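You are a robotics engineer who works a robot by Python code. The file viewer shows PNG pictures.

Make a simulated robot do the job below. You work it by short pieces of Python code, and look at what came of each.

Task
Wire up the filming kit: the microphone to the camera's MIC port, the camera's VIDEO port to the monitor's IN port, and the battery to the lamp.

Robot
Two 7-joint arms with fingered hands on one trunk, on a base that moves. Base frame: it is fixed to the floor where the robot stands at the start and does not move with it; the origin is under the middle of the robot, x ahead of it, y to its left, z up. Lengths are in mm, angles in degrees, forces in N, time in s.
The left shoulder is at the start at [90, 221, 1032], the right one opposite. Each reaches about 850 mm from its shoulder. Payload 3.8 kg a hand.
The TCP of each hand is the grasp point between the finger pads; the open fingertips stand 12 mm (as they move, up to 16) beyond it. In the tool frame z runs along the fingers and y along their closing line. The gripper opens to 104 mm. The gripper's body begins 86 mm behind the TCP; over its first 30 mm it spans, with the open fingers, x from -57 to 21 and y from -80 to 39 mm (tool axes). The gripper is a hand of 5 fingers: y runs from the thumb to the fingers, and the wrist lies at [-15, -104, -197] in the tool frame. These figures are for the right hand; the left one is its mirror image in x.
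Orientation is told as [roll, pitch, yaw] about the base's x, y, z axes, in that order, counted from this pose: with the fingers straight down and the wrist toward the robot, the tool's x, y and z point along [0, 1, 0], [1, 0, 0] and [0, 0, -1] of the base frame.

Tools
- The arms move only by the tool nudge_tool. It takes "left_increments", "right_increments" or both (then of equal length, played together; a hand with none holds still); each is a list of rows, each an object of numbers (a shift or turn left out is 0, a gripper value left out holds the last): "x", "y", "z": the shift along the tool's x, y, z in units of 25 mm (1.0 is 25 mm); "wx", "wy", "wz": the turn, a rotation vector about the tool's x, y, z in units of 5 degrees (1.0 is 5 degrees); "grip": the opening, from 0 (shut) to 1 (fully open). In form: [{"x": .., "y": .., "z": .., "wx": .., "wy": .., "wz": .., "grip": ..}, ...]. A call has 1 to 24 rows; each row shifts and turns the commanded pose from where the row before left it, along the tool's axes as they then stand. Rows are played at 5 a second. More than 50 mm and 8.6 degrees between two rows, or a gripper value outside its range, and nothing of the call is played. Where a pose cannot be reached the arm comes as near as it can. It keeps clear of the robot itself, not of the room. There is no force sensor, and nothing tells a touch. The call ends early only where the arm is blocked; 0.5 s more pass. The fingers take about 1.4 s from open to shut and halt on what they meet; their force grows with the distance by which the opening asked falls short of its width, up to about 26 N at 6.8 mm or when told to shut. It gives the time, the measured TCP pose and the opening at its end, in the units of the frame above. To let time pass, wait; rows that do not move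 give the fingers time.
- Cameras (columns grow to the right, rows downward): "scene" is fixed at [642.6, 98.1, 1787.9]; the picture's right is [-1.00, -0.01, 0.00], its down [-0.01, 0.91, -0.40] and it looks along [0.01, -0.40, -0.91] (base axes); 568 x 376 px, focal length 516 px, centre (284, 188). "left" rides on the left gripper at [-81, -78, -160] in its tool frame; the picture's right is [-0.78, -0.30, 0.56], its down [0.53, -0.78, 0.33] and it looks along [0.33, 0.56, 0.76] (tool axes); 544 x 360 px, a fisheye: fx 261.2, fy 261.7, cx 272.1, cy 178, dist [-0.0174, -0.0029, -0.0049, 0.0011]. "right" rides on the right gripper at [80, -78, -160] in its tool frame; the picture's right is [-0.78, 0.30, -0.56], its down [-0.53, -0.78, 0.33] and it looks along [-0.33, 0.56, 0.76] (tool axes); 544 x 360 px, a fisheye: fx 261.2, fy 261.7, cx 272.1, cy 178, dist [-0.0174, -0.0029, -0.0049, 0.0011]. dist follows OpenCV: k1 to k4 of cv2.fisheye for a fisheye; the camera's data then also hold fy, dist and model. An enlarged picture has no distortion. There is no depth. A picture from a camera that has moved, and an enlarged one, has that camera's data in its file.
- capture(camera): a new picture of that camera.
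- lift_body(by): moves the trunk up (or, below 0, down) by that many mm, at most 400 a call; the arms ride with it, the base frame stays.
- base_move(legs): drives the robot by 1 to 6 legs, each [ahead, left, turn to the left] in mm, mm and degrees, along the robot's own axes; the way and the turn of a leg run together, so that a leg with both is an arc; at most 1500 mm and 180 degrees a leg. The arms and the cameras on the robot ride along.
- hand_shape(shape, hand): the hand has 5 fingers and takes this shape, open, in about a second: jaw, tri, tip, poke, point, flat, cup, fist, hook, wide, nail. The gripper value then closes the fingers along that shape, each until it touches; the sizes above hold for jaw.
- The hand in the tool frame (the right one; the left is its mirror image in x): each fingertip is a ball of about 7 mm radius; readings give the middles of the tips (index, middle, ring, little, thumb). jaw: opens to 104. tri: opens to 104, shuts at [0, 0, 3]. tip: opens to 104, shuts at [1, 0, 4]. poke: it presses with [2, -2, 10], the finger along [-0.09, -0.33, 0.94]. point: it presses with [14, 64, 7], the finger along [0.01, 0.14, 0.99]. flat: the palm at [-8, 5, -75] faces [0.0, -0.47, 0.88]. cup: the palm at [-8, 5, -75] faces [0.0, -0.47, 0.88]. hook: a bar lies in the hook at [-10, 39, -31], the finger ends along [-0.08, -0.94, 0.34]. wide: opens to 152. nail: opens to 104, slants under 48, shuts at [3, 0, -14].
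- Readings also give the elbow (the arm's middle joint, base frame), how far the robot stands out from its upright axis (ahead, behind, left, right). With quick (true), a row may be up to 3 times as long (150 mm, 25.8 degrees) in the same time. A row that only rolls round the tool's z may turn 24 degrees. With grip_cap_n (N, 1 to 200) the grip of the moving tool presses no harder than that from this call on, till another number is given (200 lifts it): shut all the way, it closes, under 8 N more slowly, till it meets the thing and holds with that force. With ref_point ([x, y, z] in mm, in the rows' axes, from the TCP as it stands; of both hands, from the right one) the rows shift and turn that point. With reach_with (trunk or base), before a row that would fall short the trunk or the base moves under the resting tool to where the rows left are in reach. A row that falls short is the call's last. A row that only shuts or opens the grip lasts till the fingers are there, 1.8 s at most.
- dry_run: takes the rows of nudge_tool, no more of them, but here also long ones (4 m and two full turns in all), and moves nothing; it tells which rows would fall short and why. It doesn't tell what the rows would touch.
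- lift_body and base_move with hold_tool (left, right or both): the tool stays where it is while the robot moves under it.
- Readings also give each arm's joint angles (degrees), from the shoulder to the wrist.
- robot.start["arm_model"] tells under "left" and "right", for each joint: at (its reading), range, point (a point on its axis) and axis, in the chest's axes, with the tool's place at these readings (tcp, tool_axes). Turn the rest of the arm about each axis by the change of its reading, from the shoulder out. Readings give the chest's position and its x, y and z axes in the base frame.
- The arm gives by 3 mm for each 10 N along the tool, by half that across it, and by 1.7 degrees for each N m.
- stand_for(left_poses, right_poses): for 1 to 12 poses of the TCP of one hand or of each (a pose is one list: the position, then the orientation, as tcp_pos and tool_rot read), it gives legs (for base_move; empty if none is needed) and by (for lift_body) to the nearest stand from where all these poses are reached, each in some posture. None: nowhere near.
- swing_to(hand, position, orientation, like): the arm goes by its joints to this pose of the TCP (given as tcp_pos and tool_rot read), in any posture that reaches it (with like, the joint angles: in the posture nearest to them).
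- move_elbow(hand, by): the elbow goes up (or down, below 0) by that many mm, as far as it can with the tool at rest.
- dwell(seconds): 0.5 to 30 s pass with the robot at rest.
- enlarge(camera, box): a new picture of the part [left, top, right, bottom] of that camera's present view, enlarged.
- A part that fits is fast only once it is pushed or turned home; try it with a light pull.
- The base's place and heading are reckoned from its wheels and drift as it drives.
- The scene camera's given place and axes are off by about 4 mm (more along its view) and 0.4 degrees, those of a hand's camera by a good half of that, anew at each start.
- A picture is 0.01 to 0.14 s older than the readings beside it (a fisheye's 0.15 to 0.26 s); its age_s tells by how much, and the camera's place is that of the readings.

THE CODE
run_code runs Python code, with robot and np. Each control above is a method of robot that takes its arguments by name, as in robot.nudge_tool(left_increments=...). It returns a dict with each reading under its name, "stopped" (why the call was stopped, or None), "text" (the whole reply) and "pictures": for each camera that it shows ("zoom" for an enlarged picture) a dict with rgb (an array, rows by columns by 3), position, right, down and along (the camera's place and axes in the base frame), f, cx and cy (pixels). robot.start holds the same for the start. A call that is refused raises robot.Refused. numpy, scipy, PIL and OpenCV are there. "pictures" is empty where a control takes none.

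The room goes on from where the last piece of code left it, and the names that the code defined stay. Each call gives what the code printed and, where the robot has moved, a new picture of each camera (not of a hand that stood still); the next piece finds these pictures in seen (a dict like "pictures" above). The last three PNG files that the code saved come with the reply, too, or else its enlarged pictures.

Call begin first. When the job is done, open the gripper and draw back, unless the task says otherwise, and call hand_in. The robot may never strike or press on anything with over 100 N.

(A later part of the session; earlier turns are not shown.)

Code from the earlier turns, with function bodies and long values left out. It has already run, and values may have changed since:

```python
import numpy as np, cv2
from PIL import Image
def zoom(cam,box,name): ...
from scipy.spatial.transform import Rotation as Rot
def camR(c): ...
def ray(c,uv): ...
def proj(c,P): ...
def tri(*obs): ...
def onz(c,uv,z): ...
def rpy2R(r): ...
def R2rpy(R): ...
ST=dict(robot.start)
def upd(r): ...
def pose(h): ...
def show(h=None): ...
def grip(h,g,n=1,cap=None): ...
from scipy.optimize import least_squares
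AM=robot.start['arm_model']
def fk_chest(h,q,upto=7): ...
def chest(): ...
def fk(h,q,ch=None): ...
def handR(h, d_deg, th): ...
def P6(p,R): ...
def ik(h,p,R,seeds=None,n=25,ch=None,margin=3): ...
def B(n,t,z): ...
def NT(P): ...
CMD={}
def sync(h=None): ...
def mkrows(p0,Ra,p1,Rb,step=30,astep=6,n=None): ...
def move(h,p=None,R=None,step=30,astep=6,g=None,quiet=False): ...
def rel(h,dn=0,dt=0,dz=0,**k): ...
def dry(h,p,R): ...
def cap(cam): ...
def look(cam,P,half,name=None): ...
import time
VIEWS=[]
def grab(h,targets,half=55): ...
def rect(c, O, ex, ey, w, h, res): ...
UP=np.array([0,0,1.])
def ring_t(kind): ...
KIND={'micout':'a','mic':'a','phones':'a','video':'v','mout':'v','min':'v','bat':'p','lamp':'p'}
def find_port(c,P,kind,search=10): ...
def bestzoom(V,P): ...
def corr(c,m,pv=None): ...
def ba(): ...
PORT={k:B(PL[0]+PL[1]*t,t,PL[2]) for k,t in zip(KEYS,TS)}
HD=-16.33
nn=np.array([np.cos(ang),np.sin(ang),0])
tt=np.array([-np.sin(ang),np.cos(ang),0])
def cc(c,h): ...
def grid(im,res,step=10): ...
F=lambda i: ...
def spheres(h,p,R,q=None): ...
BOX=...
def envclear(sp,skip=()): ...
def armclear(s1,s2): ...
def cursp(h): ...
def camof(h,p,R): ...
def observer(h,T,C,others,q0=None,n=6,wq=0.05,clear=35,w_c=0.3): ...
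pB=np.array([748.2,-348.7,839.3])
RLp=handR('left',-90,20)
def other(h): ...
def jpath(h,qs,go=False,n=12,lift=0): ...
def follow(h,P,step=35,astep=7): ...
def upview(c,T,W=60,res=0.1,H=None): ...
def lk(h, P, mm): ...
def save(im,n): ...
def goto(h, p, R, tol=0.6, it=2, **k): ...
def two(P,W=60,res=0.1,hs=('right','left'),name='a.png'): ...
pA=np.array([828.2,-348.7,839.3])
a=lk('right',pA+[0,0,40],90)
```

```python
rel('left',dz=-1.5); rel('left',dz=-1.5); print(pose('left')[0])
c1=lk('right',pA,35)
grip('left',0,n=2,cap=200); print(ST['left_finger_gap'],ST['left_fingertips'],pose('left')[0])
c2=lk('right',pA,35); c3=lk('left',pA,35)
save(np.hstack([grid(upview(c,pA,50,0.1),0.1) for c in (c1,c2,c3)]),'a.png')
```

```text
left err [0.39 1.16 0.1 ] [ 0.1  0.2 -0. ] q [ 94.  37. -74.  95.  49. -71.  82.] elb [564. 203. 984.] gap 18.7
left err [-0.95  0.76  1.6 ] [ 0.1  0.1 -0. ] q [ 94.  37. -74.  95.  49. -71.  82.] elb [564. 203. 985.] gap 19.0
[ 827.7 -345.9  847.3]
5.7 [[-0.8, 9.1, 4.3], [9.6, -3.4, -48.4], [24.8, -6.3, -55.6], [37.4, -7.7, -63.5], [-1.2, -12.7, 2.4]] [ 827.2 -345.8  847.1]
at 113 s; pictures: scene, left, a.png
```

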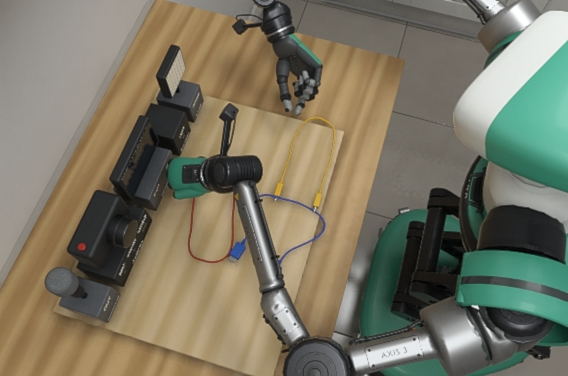

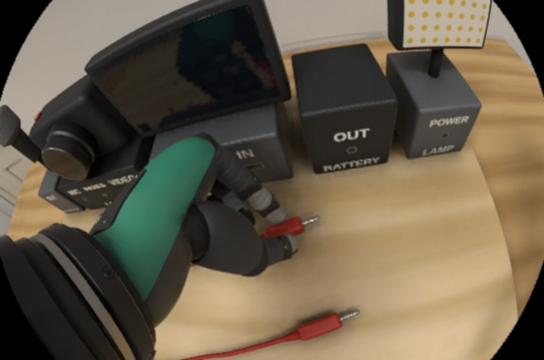

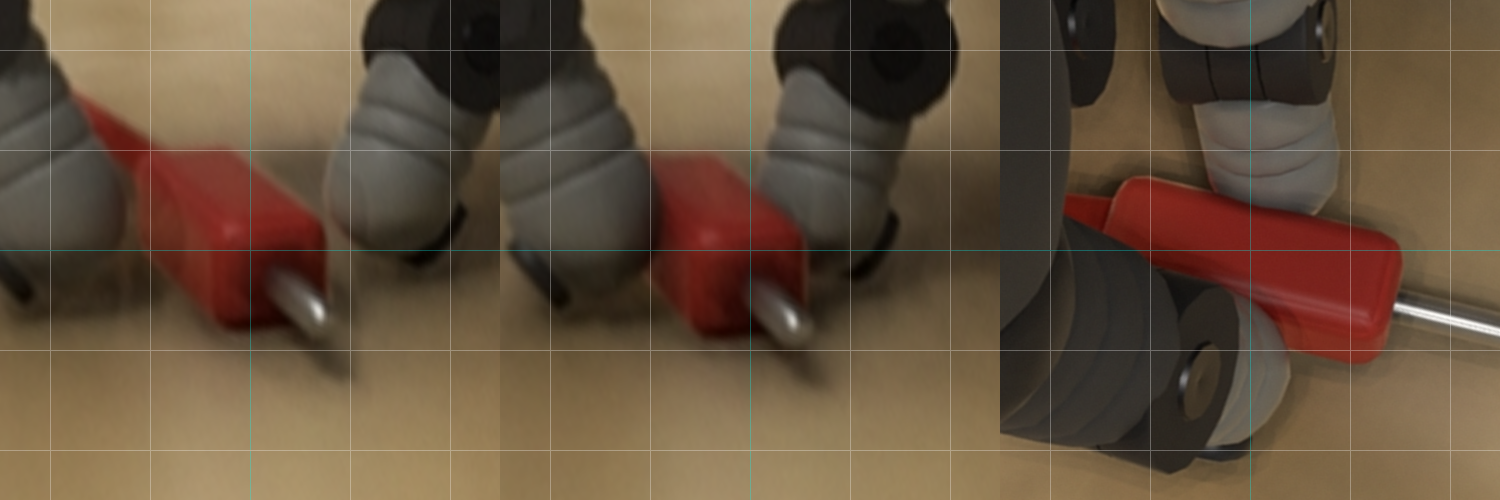

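```python
rel('left',dz=10,step=4); rel('left',dn=-10,dz=20,step=8)
print(ST['left_finger_gap'],ST['left_fingertips'],pose('left')[0])
p,R=pose('left'); cs=two(p+R[:,2]*8,W=70)
```

```text
left err [-1.61  0.88 -0.1 ] [ 0.1  0.2 -0. ] q [ 94.  36. -74.  95.  50. -72.  82.] elb [564. 205. 988.] gap 5.4
left err [-1.1   1.96  0.8 ] [ 0.1  0.1 -0. ] q [ 95.  37. -72.  97.  51. -75.  82.] elb [560. 208. 992.] gap 0.1
0.1 [[-1.7, 4.4, 4.1], [9.3, -4.3, -51.4], [25.1, -7.0, -60.9], [36.3, -7.9, -64.8], [-0.2, -8.0, 1.9]] [ 818.3 -341.9  876.5]
at 115 s; pictures: scene, left, a.png
```

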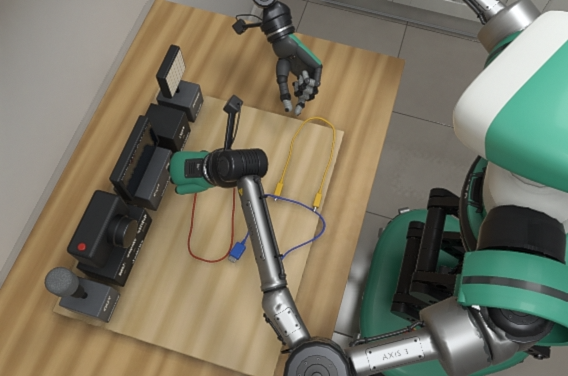

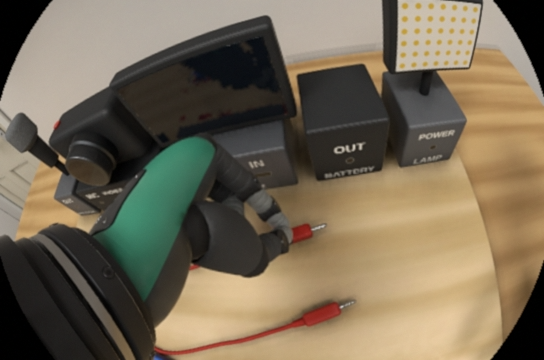

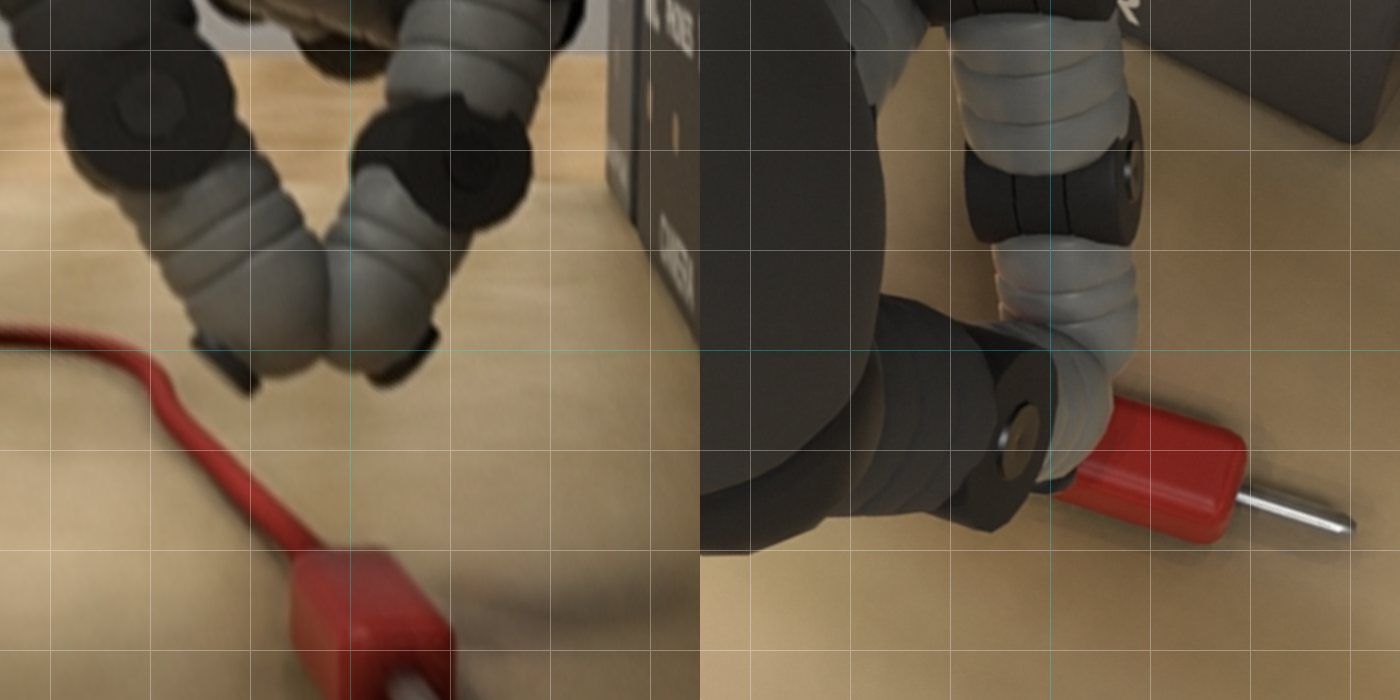

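```python
move('left',[800,-340,900],handR('left',-90,12))
upd(robot.hand_shape(shape='nail',hand='left')); grip('left',0.22,n=2)
def top(h,P,d,W=70,H=36,res=0.125,c=None):
    ex=np.array([np.cos(np.radians(d)),np.sin(np.radians(d)),0]); ey=np.cross(ex,UP)
    c=c or lk(h,P,W*0.55); return grid(rect(c,P,ex,ey,W,H,res),res)
save(np.vstack([top('left',pA,-90,W=80),top('scene',pA,-90,W=80)]),'a.png')
```

```text
left err [ 0.59  0.48 -0.2 ] [ 0.2  0.1 -0.2] q [100.  34. -73.  98.  53. -85.  80.] elb [ 571.  194. 1013.] gap 0.1
at 120 s; pictures: scene, left, a.png
```

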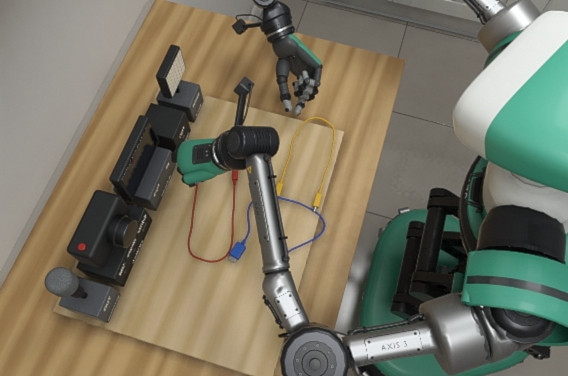

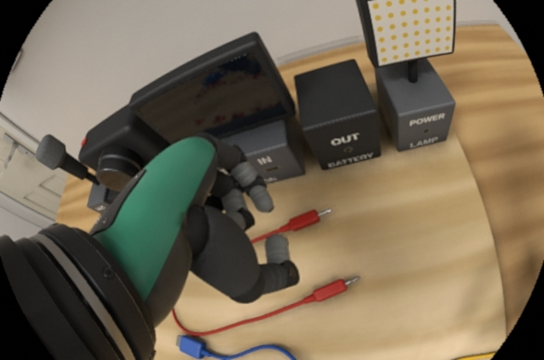

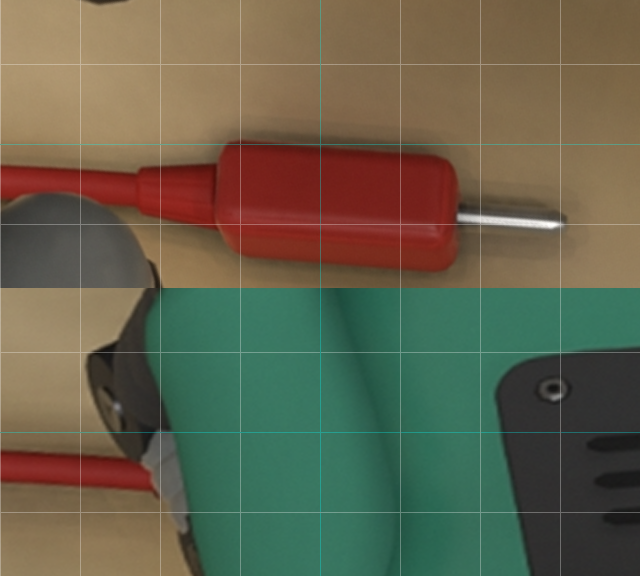

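```python
pA=np.array([820.6,-350.8,839.3]); RA=handR('left',-94.3,12)
NAIL={'left':np.array([-3,-0.8,-14.5]),'right':np.array([3,-0.8,-14.5])}
def dirv(d): return np.array([np.cos(np.radians(d)),np.sin(np.radians(d)),0])
tgt=pA-dirv(-94.3)*2; tgt[2]=843
pT=tgt-RA@NAIL['left']
goto('left',pT+[0,0,40],RA)
a=lk('right',pA+[0,0,50],90); save(grid(rect(a,pA+[0,0,50],nn,-UP,160,140,0.25),0.25),'a.png')
```

```text
left at [ 821.8 -348.9  868.5] [ 886.75 -103.76  868.5 ] e [0.24 0.12 0.31] q [ 98.  33. -75.  92.  52. -78.  74.] elb [ 577.  183. 1001.] gap 23.5
at 122 s; pictures: scene, left, a.png
```

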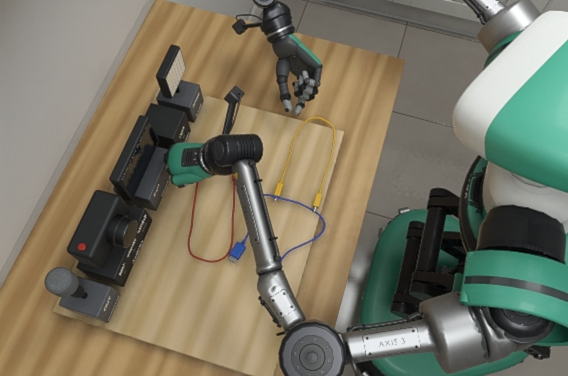

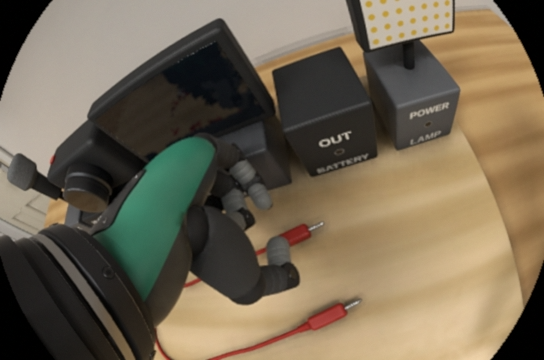

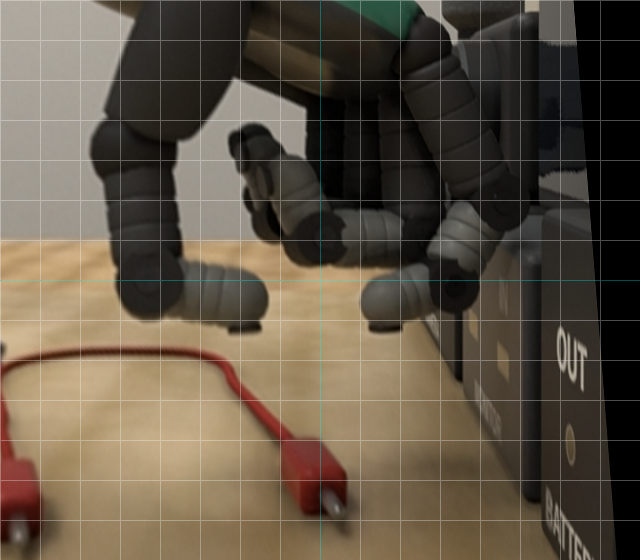

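```python
rel('left',dn=-35,dz=10)
upd(robot.hand_shape(shape='tip',hand='left')); grip('left',0.2,n=2)
TIP={'left':np.array([-0.6,-0.8,3.2]),'right':np.array([0.6,-0.8,3.2])}
RA=handR('left',-94.3,5)
tgt=pA-dirv(-94.3)*2; tgt[2]=843
pT=tgt-RA@TIP['left']
move('left',pT+[0,0,25],RA)
goto('left',pT+[0,0,4],RA,step=8)
for i in range(3):
    rel('left',dz=-1.7,quiet=True); print(pose('left')[0],CMD['left'][0])
c1=lk('right',pA,35)
grip('left',0,n=2,cap=5); print(ST['left_finger_gap'],ST['left_fingertips'],pose('left')[0])
c2=lk('right',pA,35); c3=lk('left',pA,35)
save(np.hstack([grid(upview(c,pA,50,0.1),0.1) for c in (c1,c2,c3)]),'a.png')
```

```text
left err [-0.66  1.05 -1.08] [ 0.19 -0.11  0.  ] q [ 98.  36. -74. 101.  52. -82.  78.] elb [ 569.  205. 1002.] gap 23.5
left err [-1.23  2.03 -2.34] [ 0.21  0.18 -0.2 ] q [101.  29. -78.  89.  52. -83.  72.] elb [ 585.  171. 1015.] gap 22.3
left at [ 822.1 -347.8  850.5] [ 886.73 -102.62  850.5 ] e [0.41 0.32 0.36] q [ 99.  29. -78.  89.  50. -81.  73.] elb [ 581.  171. 1002.] gap 22.3
[ 821.1 -347.1  848.3] [ 822.34 -348.87  849.31]
[ 821.5 -348.9  846.3] [ 822.34 -348.87  847.61]
[ 822.  -346.8  846.4] [ 822.34 -348.87  845.91]
1.4 [[-2.2, 10.8, 5.1], [8.2, -2.9, -54.0], [25.0, -7.0, -62.2], [36.0, -7.5, -68.7], [0.0, -12.0, 3.9]] [ 820.5 -347.2  846. ]
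at 132 s; pictures: scene, left, a.png
```

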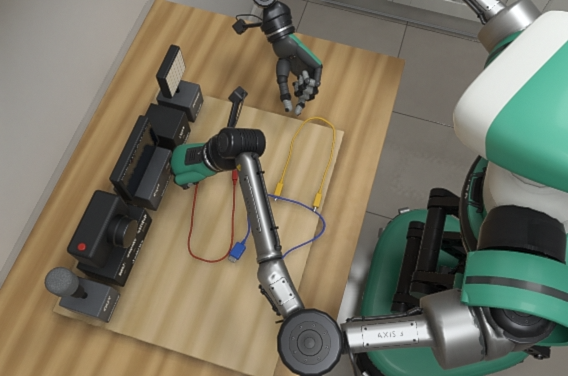

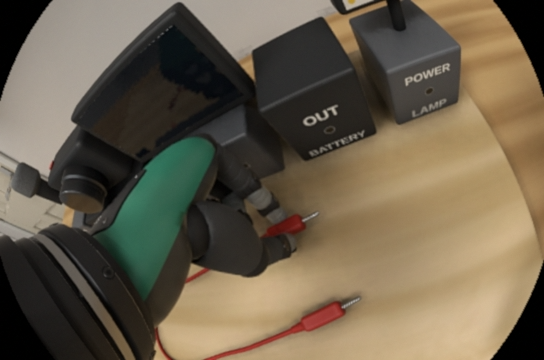

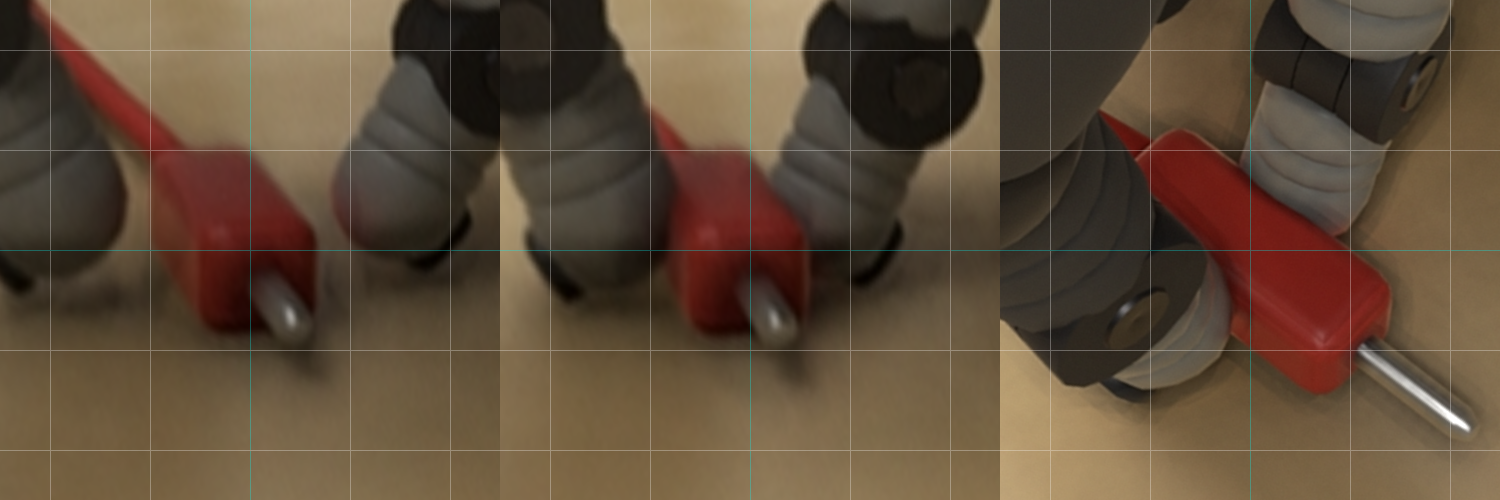

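```python
rel('left',dz=6,step=3); print(ST['left_fingertips'])
p,R=pose('left'); c1=lk('right',p+R[:,2]*5,35); i1=grid(upview(c1,p+R[:,2]*5,50,0.1),0.1)
move('left',CMD['left'][0]+[-25,10,0],step=8); print(ST['left_fingertips'])
p,R=pose('left'); c2=lk('right',p+R[:,2]*5,35); c3=lk('left',p+R[:,2]*5,35)
save(np.hstack([i1]+[grid(upview(c,p+R[:,2]*5,50,0.1),0.1) for c in (c2,c3)]),'a.png')
```

```text
left err [-1.15  0.57 -0.71] [ 0.2  -0.02 -0.1 ] q [ 99.  29. -78.  89.  50. -82.  72.] elb [ 582.  172. 1004.] gap 1.2
[[-2.2, 10.8, 5.1], [9.6, -2.9, -56.1], [25.1, -6.3, -64.0], [36.9, -5.9, -68.3], [0.0, -12.0, 3.9]]
left err [-0.29  1.56  0.59] [ 0.09 -0.11 -0.1 ] q [ 99.  33. -79.  97.  50. -84.  76.] elb [ 579.  188. 1007.] gap 1.2
[[-2.2, 10.8, 5.1], [9.6, -2.9, -56.1], [25.1, -6.3, -64.0], [36.9, -5.9, -68.3], [0.0, -12.0, 3.9]]
at 134 s; pictures: scene, left, a.png
```

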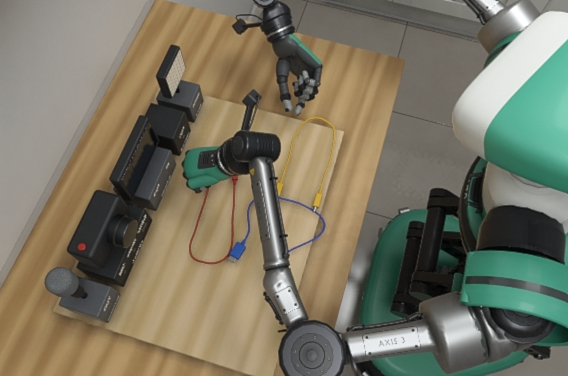

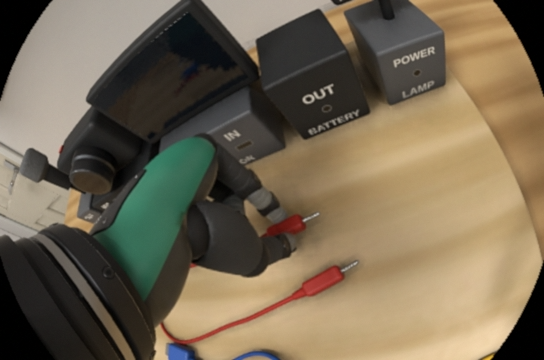

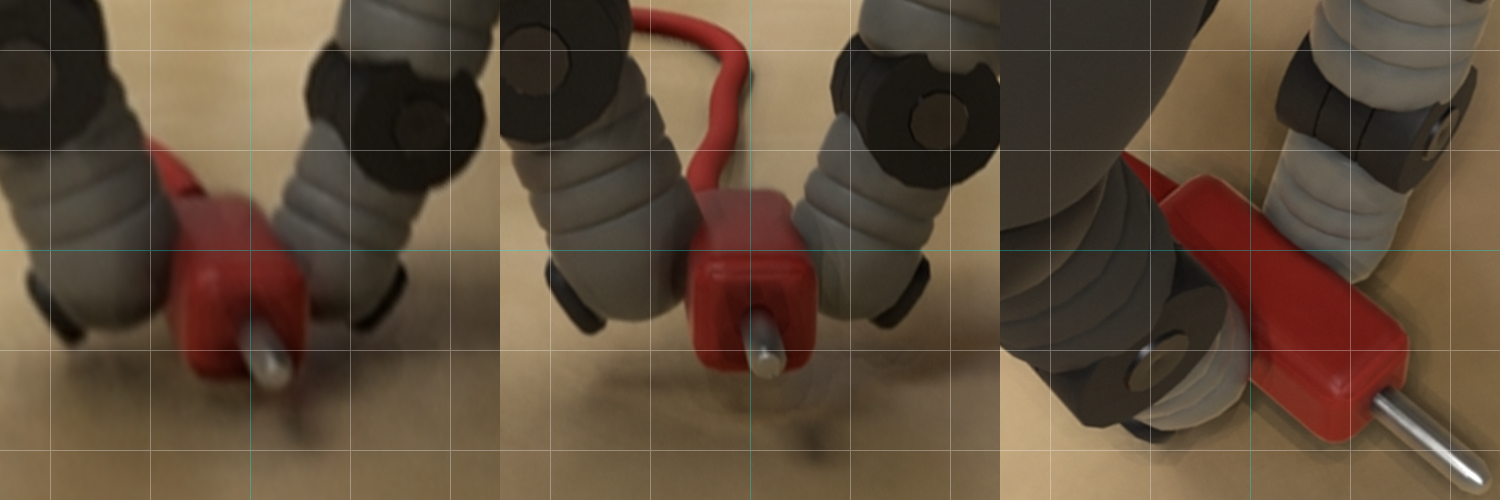

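```python
def snap(h,obs,W=44,off=5):
    p,R=pose(h); P=p+R[:,2]*off; return grid(upview(lk(obs,P,W*0.6),P,W,0.1),0.1)
ims=[snap('left','right')]
upd(robot.dwell(seconds=10)); ims.append(snap('left','right')); print(ST['left_fingertips'],ST['left_finger_gap'])
grip('left',0,n=3,cap=10); upd(robot.dwell(seconds=5)); ims.append(snap('left','right')); print(ST['left_fingertips'],ST['left_finger_gap'])
save(np.hstack(ims),'a.png')
```

```text
[[-1.2, 10.2, 4.8], [9.6, -2.9, -56.1], [24.6, -6.0, -63.8], [35.0, -6.2, -69.5], [0.4, -13.9, 3.6]] 0.6
[[-0.4, 8.8, 5.5], [9.6, -2.9, -58.1], [24.6, -4.1, -65.0], [37.3, -4.2, -71.3], [-0.3, -11.7, 3.1]] 2.6
at 150 s; pictures: scene, a.png
```

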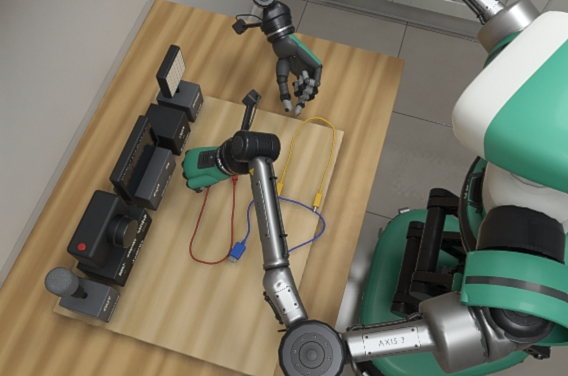

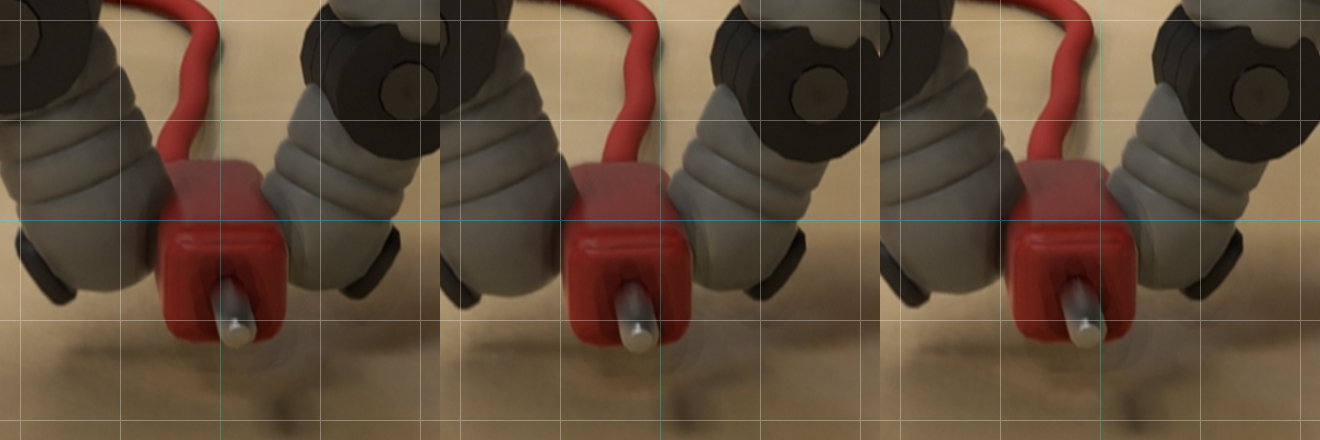

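```python
rel('left',dz=45,step=8)
p0=CMD['left'][0]
RI=handR('left',HD,5)
path=[(B(850,0,905),handR('left',-70,5)),(B(855,100,900),handR('left',-40,5)),(B(875,190,880),RI)]
for p,R in path: 
    print(robot.dry_run(left_increments=mkrows(*CMD['left'],p,R,n=10))['text'][:300])
```

```text
left err [-1.92  0.35 -0.11] [ 0.2  -0.02 -0.1 ] q [103.  32. -76.  96.  54. -88.  74.] elb [ 579.  180. 1022.] gap 2.6
every row is in reach
left fingertips at the last pose, as now bent (base frame): [[824.0, -237.0, 900.0], [809.0, -226.0, 962.0], [801.0, -211.0, 967.0], [796.0, -200.0, 972.0], [804.0, -244.0, 902.0]]
every row is in reach
left fingertips at the last pose, as now bent (base frame): [[855.0, -138.0, 895.0], [836.0, -137.0, 957.0], [822.0, -127.0, 962.0], [812.0, -120.0, 967.0], [841.0, -154.0, 897.0]]
every row is in reach
left fingertips at the last pose, as now bent (base frame): [[897.0, -55.0, 875.0], [879.0, -62.0, 937.0], [862.0, -59.0, 943.0], [850.0, -56.0, 948.0], [891.0, -75.0, 877.0]]
at 151 s; pictures: scene, left
```

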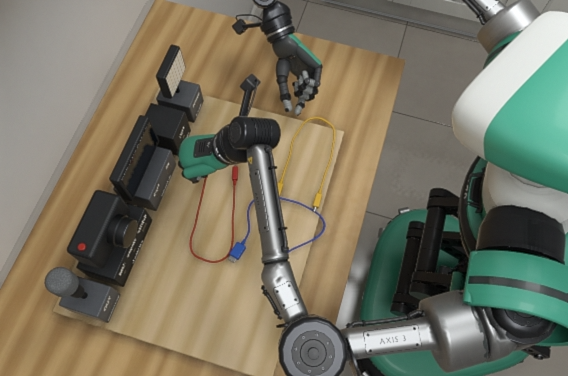

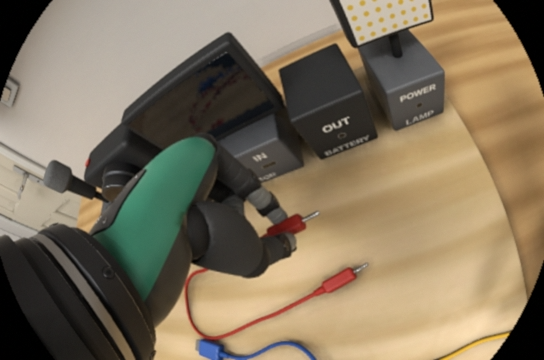

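```python
for p,R in path: move('left',p,R,step=12,astep=4)
for th in (5,0,-5):
    print(robot.dry_run(left_increments=mkrows(*CMD['left'],B(922,194,867),handR('left',HD,th),n=10))['text'][:200])
print(ST['left_fingertips'])
```

```text
left err [ 0.29 -0.65  0.8 ] [ 0.15  0.16 -0.  ] q [104.  41. -76. 100.  52. -99.  89.] elb [ 558.  222. 1029.] gap 2.6
left err [-0.41 -0.81 -0.4 ] [ 0.5  -0.03 -0.1 ] q [ 103.   44.  -76.   93.   50. -111.  105.] elb [ 548.  233. 1026.] gap 2.6
left err [-0.98 -0.3  -0.6 ] [-0.07  0.12 -0.37] q [ 102.   43.  -76.   75.   47. -113.  112.] elb [ 552.  229. 1020.] gap 2.6
every row is in reach
left fingertips at the last pose, as now bent (base frame): [[943.0, -65.0, 862.0], [925.0, -71.0, 924.0], [909.0, -68.0, 930.0], [896.0, -66.0, 935.0], [937.0, -85.0, 864.0]]
every row is in reach
left fingertips at the last pose, as now bent (base frame): [[942.0, -64.0, 862.0], [930.0, -72.0, 925.0], [914.0, -70.0, 932.0], [902.0, -67.0, 938.0], [936.0, -85.0, 864.0]]
every row is in reach
left fingertips at the last pose, as now bent (base frame): [[942.0, -64.0, 862.0], [935.0, -74.0, 926.0], [919.0, -71.0, 934.0], [908.0, -69.0, 941.0], [936.0, -84.0, 864.0]]
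[[-0.4, 8.8, 5.5], [9.6, -2.9, -58.1], [24.6, -4.1, -65.0], [37.3, -4.2, -71.3], [-0.3, -11.7, 3.1]]
at 158 s; pictures: scene, left
```

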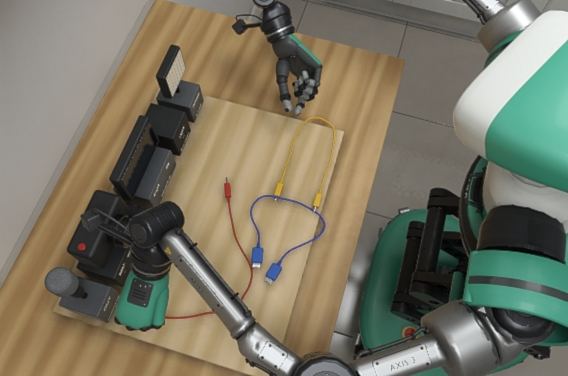

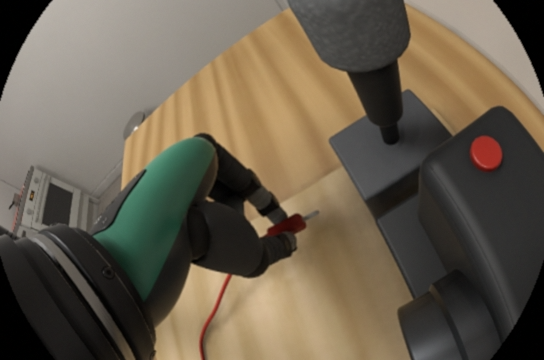

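```python
Tm=PORT['micout']
pI=B(922,194,867); qI=ik('left',pI,RI,seeds=[np.array(ST['left_joint angles'])],margin=0)
print(qI)
oth=cursp('left')+spheres('left',pI,RI,qI[0][0])
po,Ro,qo=observer('right',Tm,B(840,-50,915),oth,n=4)
```

```text
[(array([ 103.4 ,   32.82,  -77.81,   55.82,   44.74, -105.32,  106.35]), array([ 606.18,   16.12, 1024.34]))]
1843.3 [-58. 139.  68. 114. 156. -22. 107.] tcp [690. -57. 942.] [155.  77.  53.] cam [ 777. -224.  993.] uv [106.  88.] elb [ 548. -561. 1085.] (np.float64(34.1), (2, 10)) (np.float64(162.0), 4, 34)
1843.3 [-58. 139.  68. 114. 156. -22. 107.] tcp [690. -57. 942.] [155.  77.  53.] cam [ 777. -224.  993.] uv [106.  88.] elb [ 548. -561. 1085.] (np.float64(34.1), (2, 10)) (np.float64(162.0), 4, 34)
1843.3 [-58. 139.  68. 114. 156. -22. 107.] tcp [690. -57. 942.] [155.  77.  53.] cam [ 777. -224.  993.] uv [106.  88.] elb [ 548. -561. 1085.] (np.float64(34.1), (2, 10)) (np.float64(162.0), 4, 34)
at 158 s; pictures: none, as the robot has not moved
```

```python
from scipy.spatial.transform import Rotation
AX={h:np.array(AM[h]['axis'])/np.linalg.norm(AM[h]['axis'],axis=1)[:,None] for h in AM}
def rodr(a,t):
    K=np.array([[0,-a[2],a[1]],[a[2],0,-a[0]],[-a[1],a[0],0]]); return np.eye(3)+np.sin(t)*K+(1-np.cos(t))*K@K
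def fk_chest(h,q,upto=7):
    m=AM[h]; R=np.eye(3); p=np.zeros(3); pts=[]
    for i in range(upto):
        c=np.array(m['point'][i]); pts.append(R@c+p)
        Ri=rodr(AX[h][i],np.radians(q[i]-m['at'][i])); p=R@(c-Ri@c)+p; R=R@Ri
    return R@np.array(m['tcp'])+p,R@np.array(m['tool_axes']).T,np.array(pts)
OWN=Image.new('L',(544,360),0)
from PIL import ImageDraw
ImageDraw.Draw(OWN).polygon([(245,240),(260,200),(325,128),(360,130),(450,200),(544,225),(544,360),(395,360),(390,290),(330,268),(275,285)],fill=255)
from scipy import ndimage as ndi
_m=np.array(OWN)>0; yy,xx=np.mgrid[:360,:544]; _m|=(np.hypot(xx-272,yy-178)>275); _m[[0,-1]]=True; _m[:,[0,-1]]=True
SDF=ndi.distance_transform_edt(~_m)-ndi.distance_transform_edt(_m)
def sdf(h,uv):
    u=uv[0] if h=='right' else 544-uv[0]; uc=np.clip(u,0,543); vc=np.clip(uv[1],0,359)
    return ndi.map_coordinates(SDF,[[vc],[uc]],order=1)[0]-abs(u-uc)-abs(uv[1]-vc)
def observer(h,T,C,others,q0=None,n=16,wq=0.04,clear=30,wd=2.0,wr=0.08,nshow=5):
    lo=np.array(AM[h]['range'])[:,0]+8; hi=np.array(AM[h]['range'])[:,1]-8
    q0=np.array(ST[h+'_joint angles']) if q0 is None else np.array(q0,float)
    oc=np.array([c for c,r in others]); orr=np.array([r for c,r in others])
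    blo=np.array([b[0] for b in BOX]); bhi=np.array([b[1] for b in BOX]); D=np.linalg.norm(C-T); dd=(C-T)/D
    cp,cR=chest(); body=[(cp+cR@np.array([0,0,z]),170) for z in (-200,-50,100,250)]
    bc=np.array([c for c,r in body])
    def f(q):
        p,R,pts=fk(h,q); c=camof(h,p,R); uv=proj(c,T); sp=spheres(h,p,R)
        sp+=[(pts[3]*(1-a)+pts[5]*a,62 if a==0 else 48) for a in np.linspace(0,1,6)]
        cs=np.array([c_ for c_,r in sp]); rs=np.array([r for c_,r in sp]); x=NT(cs)
        de=np.linalg.norm(np.maximum(0,np.maximum(blo[None]-x[:,None],x[:,None]-bhi[None])),axis=2).min(1)-rs
        de-=np.maximum(0,834-x[:,2])*(x[:,0]>530)
        do=(np.linalg.norm(cs[:,None]-oc[None],axis=2)-orr[None]).min(1)-rs
        db=np.linalg.norm(cs[:,None]-bc[None],axis=2).min(1)-170-rs
        v=c['position']-T; d=np.linalg.norm(v)
        return np.r_[wd*57.3*(v/d-dd),wr*(d-D),max(0,45-sdf(h,uv)),np.maximum(0,clear-de),np.maximum(0,clear+10-do),np.maximum(0,20-db),wq*(q-q0),0.1*max(0,980-pts[3][2])]
    out=[]; rs_=np.random.RandomState(1)
    for i in range(n):
        st=np.clip(q0+(rs_.randn(7)*np.array([25,25,25,25,70,60,80]) if i else 0),lo+.1,hi-.1)
        s=least_squares(f,st,bounds=(lo,hi),max_nfev=50)
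        if all(np.abs(s.x-o[1]).max()>8 for o in out): out.append((s.cost,s.x))
    out.sort(key=lambda a:a[0])
    for cst,q in out[:nshow]:
        p,R,pts=fk(h,q); c=camof(h,p,R); sp=spheres(h,p,R,q)
        print(round(cst,1),q.round(),'tcp',NT(p).round(),R2rpy(R).round(),'cam',NT(c['position']).round(),'uv',proj(c,T).round(),'elb',NT(pts[3]).round(),envclear(sp)[0],armclear(sp,others)[0])
    return [o[1] for o in out]
t0=time.time(); qs=observer('right',Tm,B(820,-50,925),oth,n=24); print(time.time()-t0)
```

```text
116.9 [-58. 139.  68. 119. 156. -23. 118.] tcp [648. -49. 934.] [-149.   77.  108.] cam [ 745. -214.  970.] uv [55. 99.] elb [ 548. -561. 1085.] 29.9 167.6
118.9 [-58. 139.  69. 120. 149. -24. 128.] tcp [648. -49. 932.] [-138.   78.  118.] cam [ 743. -214.  972.] uv [ 52. 112.] elb [ 548. -561. 1086.] 29.7 168.7
122.2 [-58. 139.  71. 120. 142. -26. 139.] tcp [649. -51. 928.] [-117.   77.  136.] cam [ 741. -217.  972.] uv [ 46. 134.] elb [ 548. -561. 1087.] 29.8 171.8
179.9 [-58. 135.  67. 107.  27. -28.  84.] tcp [ 884. -209.  890.] [  5. -31.  10.] cam [ 718. -217.  993.] uv [92. 45.] elb [ 536. -578. 1081.] 28.6 224.9
181.2 [-58. 139.  66.  98.  72.  -6.  23.] tcp [ 881. -168.  899.] [ -7. -33.  40.] cam [ 716. -234.  981.] uv [177.  68.] elb [ 548. -561. 1085.] 29.3 178.7
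5.253002166748047
at 158 s; pictures: none, as the robot has not moved
```

```python
qs=observer('right',Tm,B(820,-50,925),oth,q0=[100,30,-75,100,0,0,0],n=40,wq=0.02,nshow=8)
```

```text
1.0 [ 97.   7. -88.  79. -44.  28. -36.] tcp [741. 127. 935.] [-128.   61.  121.] cam [819. -51. 925.] uv [ 64. 110.] elb [ 606. -395.  986.] 30.3 40.0
1.2 [ 107.    7. -101.   80.  -13.   25.  -60.] tcp [732. 122. 936.] [-133.   62.  119.] cam [819. -53. 926.] uv [59. 97.] elb [ 609. -398. 1027.] 30.0 40.0
1.3 [ 98.  10. -91.  82. -32.  27. -52.] tcp [726. 115. 939.] [-141.   62.  113.] cam [816. -58. 927.] uv [63. 81.] elb [ 606. -411.  990.] 29.9 39.9
1.9 [ 95.  -1. -78.  68. -69.  47.   6.] tcp [767. 134. 907.] [-84.  49. 149.] cam [818. -53. 926.] uv [ 80. 233.] elb [ 602. -354.  980.] 30.0 40.0
3.6 [ 98.  10. -92.  86. -70.   9. -17.] tcp [767. 117. 943.] [-153.   63.   86.] cam [808. -73. 931.] uv [135.  92.] elb [ 605. -410.  987.] 29.7 39.6
5.4 [ 97.  10. -92.  87. -86.   7.  -4.] tcp [768. 112. 945.] [-160.   63.   79.] cam [805. -79. 932.] uv [147.  87.] elb [ 604. -414.  981.] 29.6 39.6
8.6 [ 95.   7. -86.  81. 121. -24. 156.] tcp [754. 126. 936.] [-132.   62.  111.] cam [816. -59. 927.] uv [ 90. 110.] elb [ 603. -398.  974.] 29.9 39.9
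16.0 [102.  18. -88.  91. -37.  33. -18.] tcp [721.  69. 966.] [-106.   46.  138.] cam [ 792. -111.  938.] uv [ 44. 163.] elb [ 602. -454. 1010.] 74.5 41.0
at 158 s; pictures: none, as the robot has not moved
```

```python
qs=observer('right',Tm,B(800,-110,935),oth,q0=[100,15,-90,90,-40,20,-30],n=6,wq=0.03,wr=0.3,nshow=3)
qo=qs[0]; po,Ro,_=fk('right',qo)
pm=po+B(-40,-230,130); qm=ik('right',pm,Ro,seeds=[qo]); print(qm,NT(pm))
rel('right',dn=-30,dz=150)
jpath('right',[qm[0][0]])
```

```text
0.0 [101.  18. -90.  93. -40.  21. -28.] tcp [742.  74. 961.] [-124.   55.  118.] cam [ 800. -110.  935.] uv [ 87. 118.] elb [ 601. -454. 1003.] 58.5 40.0
308.5 [ 107.   19. -108.   79. -128.  -10.  -90.] tcp [838.   8. 881.] [ 56. -24.   8.] cam [ 752. -128.  992.] uv [239. 160.] elb [ 601. -460. 1024.] 24.8 106.0
308.8 [ 105.   20. -105.   79. -136.   -9.  -84.] tcp [838.   8. 881.] [ 56. -24.   8.] cam [ 752. -128.  992.] uv [240. 160.] elb [ 600. -462. 1016.] 24.8 105.9
[(array([108.16,  60.73, -76.71, 117.67, -28.91,  42.48, -24.01]), array([ 286.34, -741.32, 1043.74]))] [ 701.63 -155.67 1091.5 ]
right err [ 2.08 -1.02 -2.19] [-0.2  -0.06 -0.06] q [ -48.  136.   75.   79.  161. -106.  151.] elb [ 526. -572. 1127.] gap 10.5
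path clear [(np.float64(154.6), (10, 10)), (np.float64(174.4), 4, 7)]
at 160 s; pictures: scene, right
```

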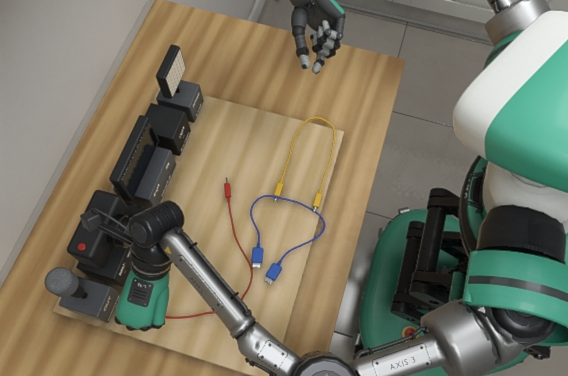

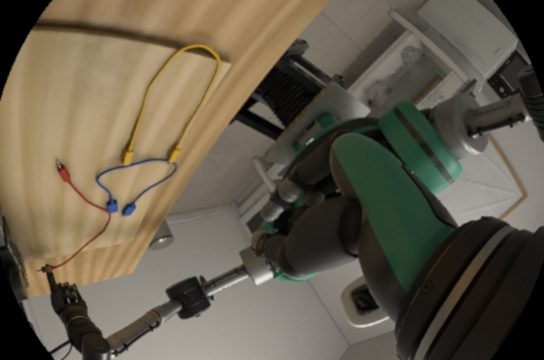

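```python
def swing(h,p,R,like):
    try: r=upd(robot.swing_to(hand=h,position=[float(v) for v in p],orientation=[float(v) for v in R2rpy(R)],like=[float(v) for v in like]))
    except robot.Refused as e: print('refused',e); return False
    sync(h); print(h,NT(pose(h)[0]),np.round(ST[h+'_joint angles']),'elb',NT(ST[h+'_elbow']).round()); return True
swing('right',pm,Ro,qm[0][0])
print(ST['chest position'],ST['left_tcp_pos'])
```

```text
right [ 701.56 -155.62 1091.9 ] [ 132.   61. -104.  118.   -9.   39.  -41.] elb [ 468. -629. 1104.]
[219.0, -240.1, 1047.2] [891.6, -63.6, 879.4]
at 167 s; pictures: scene, right
```

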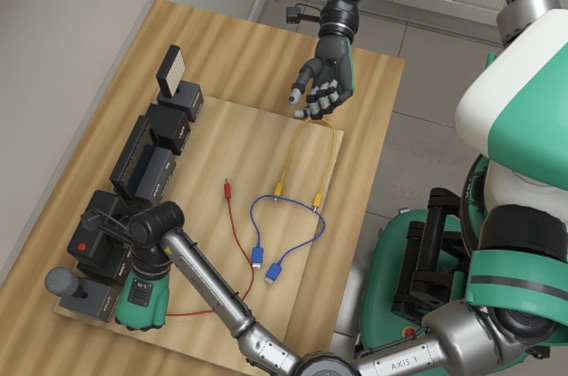

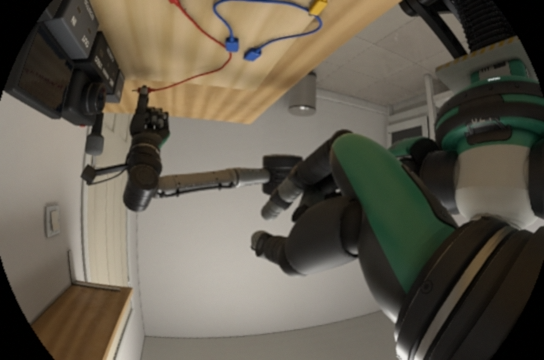

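```python
po2=po+B(0,-15,-15)
move('right',po2+B(0,-130,20),Ro)
move('right',po2,Ro,step=20)
print(envclear(cursp('right')),armclear(cursp('left'),cursp('right')))
goto('left',B(893,194,869),RI,step=8)
p,R=pose('left'); T=p+nn*22-UP*5
cs=two(T,W=80,res=0.125)
```

```text
right err [ 0.85 -2.    0.4 ] [ 0.15 -0.06  0.05] q [ 113.   43. -104.  107.   -6.   28.  -58.] elb [ 549. -567. 1051.] gap 10.5
right err [-0.69  1.66  0.5 ] [ 0.15 -0.06  0.15] q [ 108.   20. -102.   94.   -8.   18.  -55.] elb [ 600. -461. 1037.] gap 10.5
(np.float64(43.9), (2, 10)) (np.float64(69.5), 14, 4)
left at [911.3 -64.5 868.8] [892.67 194.33 868.8 ] e [-0.33  0.33 -0.2 ] q [ 102.   40.  -78.   68.   47. -109.  111.] elb [ 559.  216. 1024.] gap 1.8
at 171 s; pictures: scene, right, left, a.png
```

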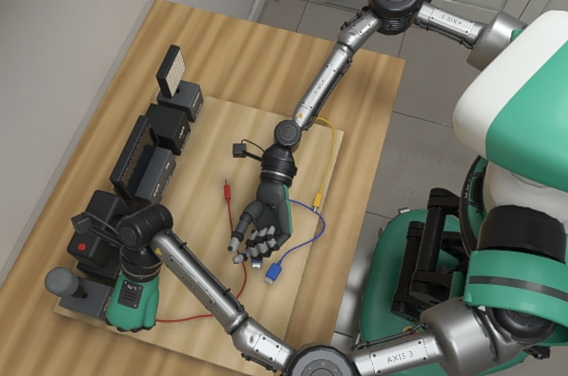

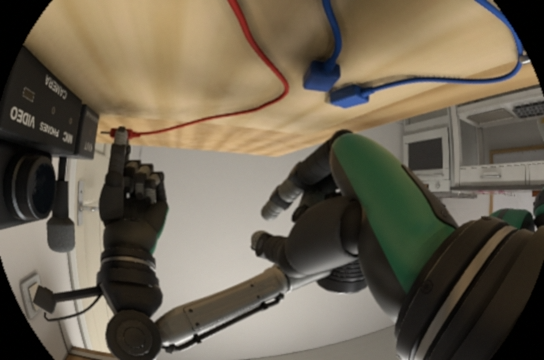

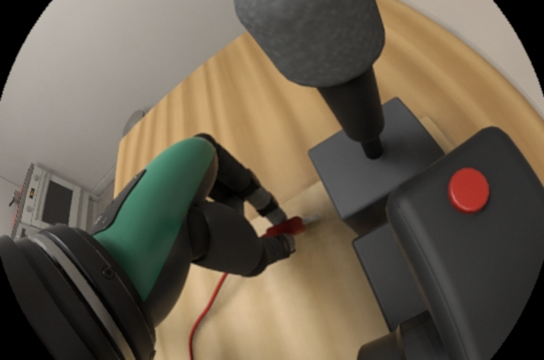

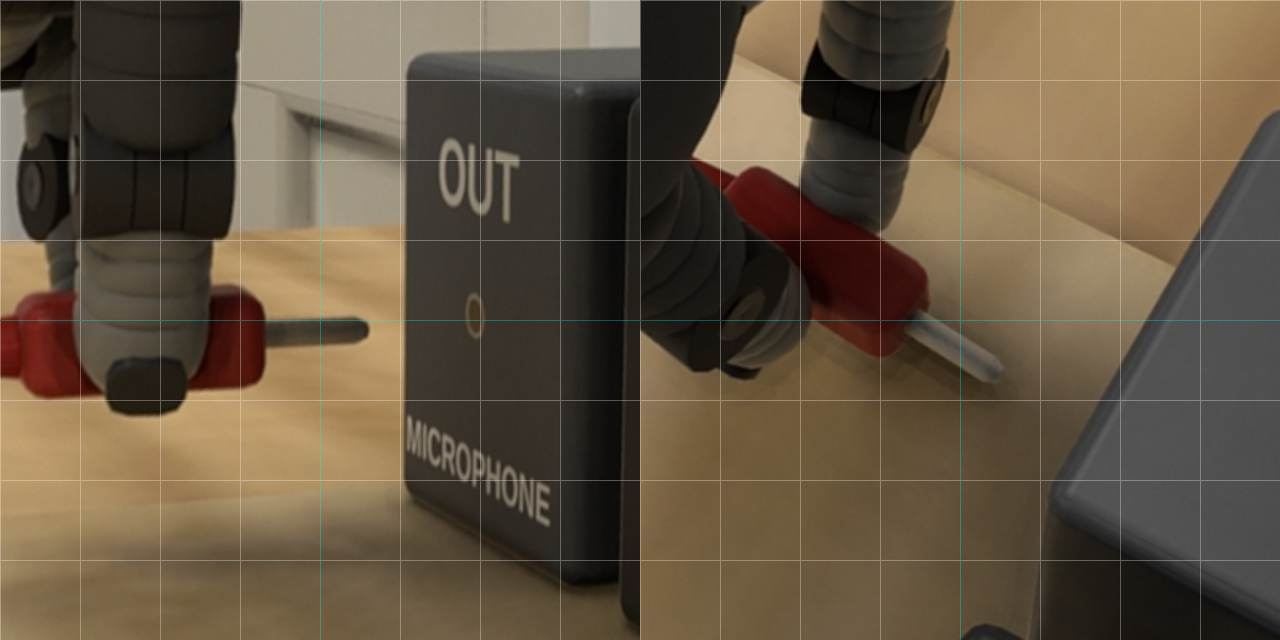

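```python
def upray(c,T,px,W,res,H=None):
    d=np.asarray(T,float)-c['position']; d/=np.linalg.norm(d); ex=np.cross(d,UP); ex/=np.linalg.norm(ex); ey=np.cross(d,ex)
    Q=T+ex*(px[0]-(int(W/res)-1)/2)*res+ey*(px[1]-(int((H or W)/res)-1)/2)*res
    v=Q-c['position']; return c['position'],v/np.linalg.norm(v)
def tri2(*rs):
    A=np.zeros((3,3));b=np.zeros(3)
    for o,d in rs:
        M=np.eye(3)-np.outer(d,d);A+=M;b+=M@o
    P=np.linalg.solve(A,b); return P,np.array([np.linalg.norm(np.cross(P-o,d)) for o,d in rs])
def onplane(r,N,val): o,d=r; return o+d*(val-o@N)/(d@N)
U=lambda i,px: upray(cs[i],T,px,80,0.125)
tip,e1=tri2(U(0,(369,330)),U(1,(362,377))); root,e2=tri2(U(0,(265,334)),U(1,(272,319)))
print(NT(tip),e1,NT(root),e2,NT(tip-root))
print('port',NT(onplane(U(0,(475,315)),nn,937.8)),NT(onplane(U(0,(475,315)),tt,194.2)))
print('corner',[NT(x) for x in [tri2(U(0,(580,90)),U(1,(422,495)))[0]]],tri2(U(0,(580,90)),U(1,(422,495)))[1])
print(NT(U(0,(475,315))[1]),NT(U(1,(362,377))[1]))
ctop=cs[1]; save(np.vstack([top('left',tip-nn*10,HD,c=cs[1],W=70,H=30,res=0.08),grid(rect(cs[0],tip-nn*10,nn,-UP,70,30,0.08),0.08)]),'a.png')
```

```text
[921.55 191.48 862.07] [1.33 1.33] [907.98 192.69 862.18] [1.09 1.09] [13.57 -1.21 -0.11]
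port [937.8  199.12 862.34] [935.7  194.2  863.22]
corner [array([939.56, 170.12, 893.41])] [0.9 0.9]
[ 0.39  0.91 -0.16] [-0.18  0.38 -0.91]
at 171 s; pictures: a.png
```

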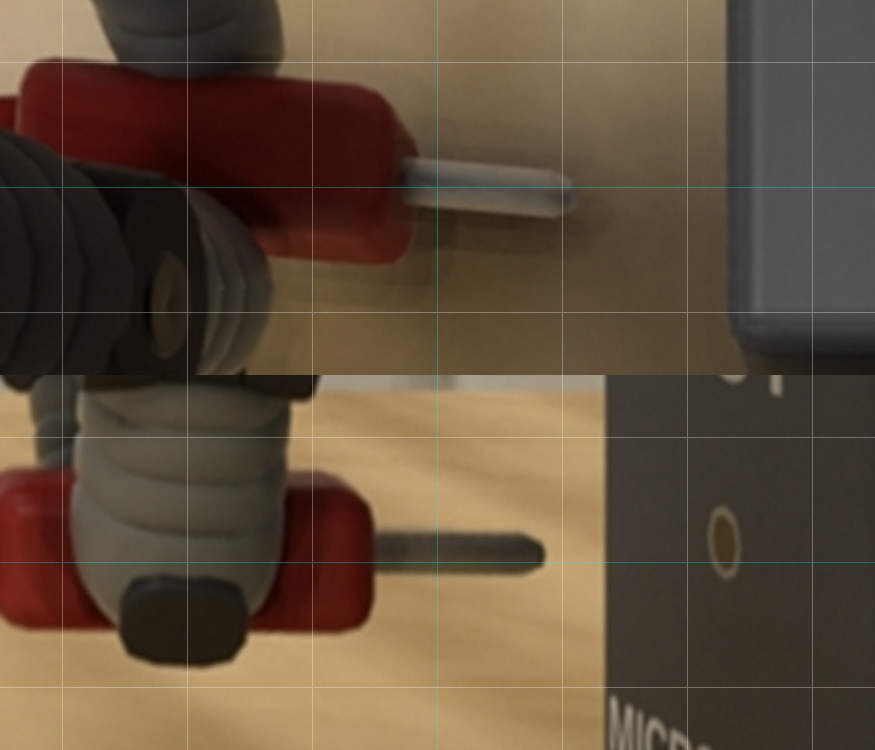

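```python
def turn(h,axis,deg,about):
    Rr=Rot.from_rotvec(np.asarray(axis)*np.radians(deg)).as_matrix(); p,R=CMD[h]
    return move(h,about+Rr@(p-about),Rr@R,astep=3)
turn('left',UP,4.0,tip)
rel('left',dt=2.5,dn=3)
def reg(c,key):
    # turn the camera so that the port is seen where the model has it
    Q,s=find_port(c,PORT[key],KIND[key]); return aim(c,Q,PORT[key]),NT(Q-PORT[key]),s
def aim(c,Q,P):
    a=Q-c['position']; a/=np.linalg.norm(a); v=P-c['position']; sh=v-a*(v@a)
    c=dict(c); c['position']=c['position']+sh; return c
V=VIEWS[2]; a=cc(bestzoom(V,Tm),'left'); a,d,s=reg(a,'micout'); print(d,s)
V=VIEWS[4]; b=cc(bestzoom(V,Tm),'left'); b,d,s=reg(b,'micout'); print(d,s)
cr=lk('right',Tm-nn*10,45); cr,d,s=reg(cr,'micout'); print(d,s)
save(np.hstack([grid(rect(c,Tm,-tt,-UP,70,70,0.14),0.14) for c in (a,b,cr)]),'a.png')
cl=lk('left',Tm+UP*30-nn*5,60)
save(grid(rect(cl,Tm+UP*30,nn,-tt,80,80,0.1),0.1),'b.png')
```

```text
left err [-1.99 -0.17  1.2 ] [-0.   -0.   -0.37] q [ 102.   38.  -77.   66.   47. -111.  113.] elb [ 565.  209. 1022.] gap 2.0
left err [-1.61 -0.32  0.1 ] [ 0.02  0.1  -0.37] q [ 102.   38.  -77.   65.   47. -110.  113.] elb [ 564.  206. 1023.] gap 2.3
[-0.    0.97  0.08] 0.8955283761024475
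[-0.   -0.68 -0.38] 0.9107648730278015
[ 0.    4.43 -0.38] 0.8666431307792664
at 173 s; pictures: scene, left, a.png, b.png
```

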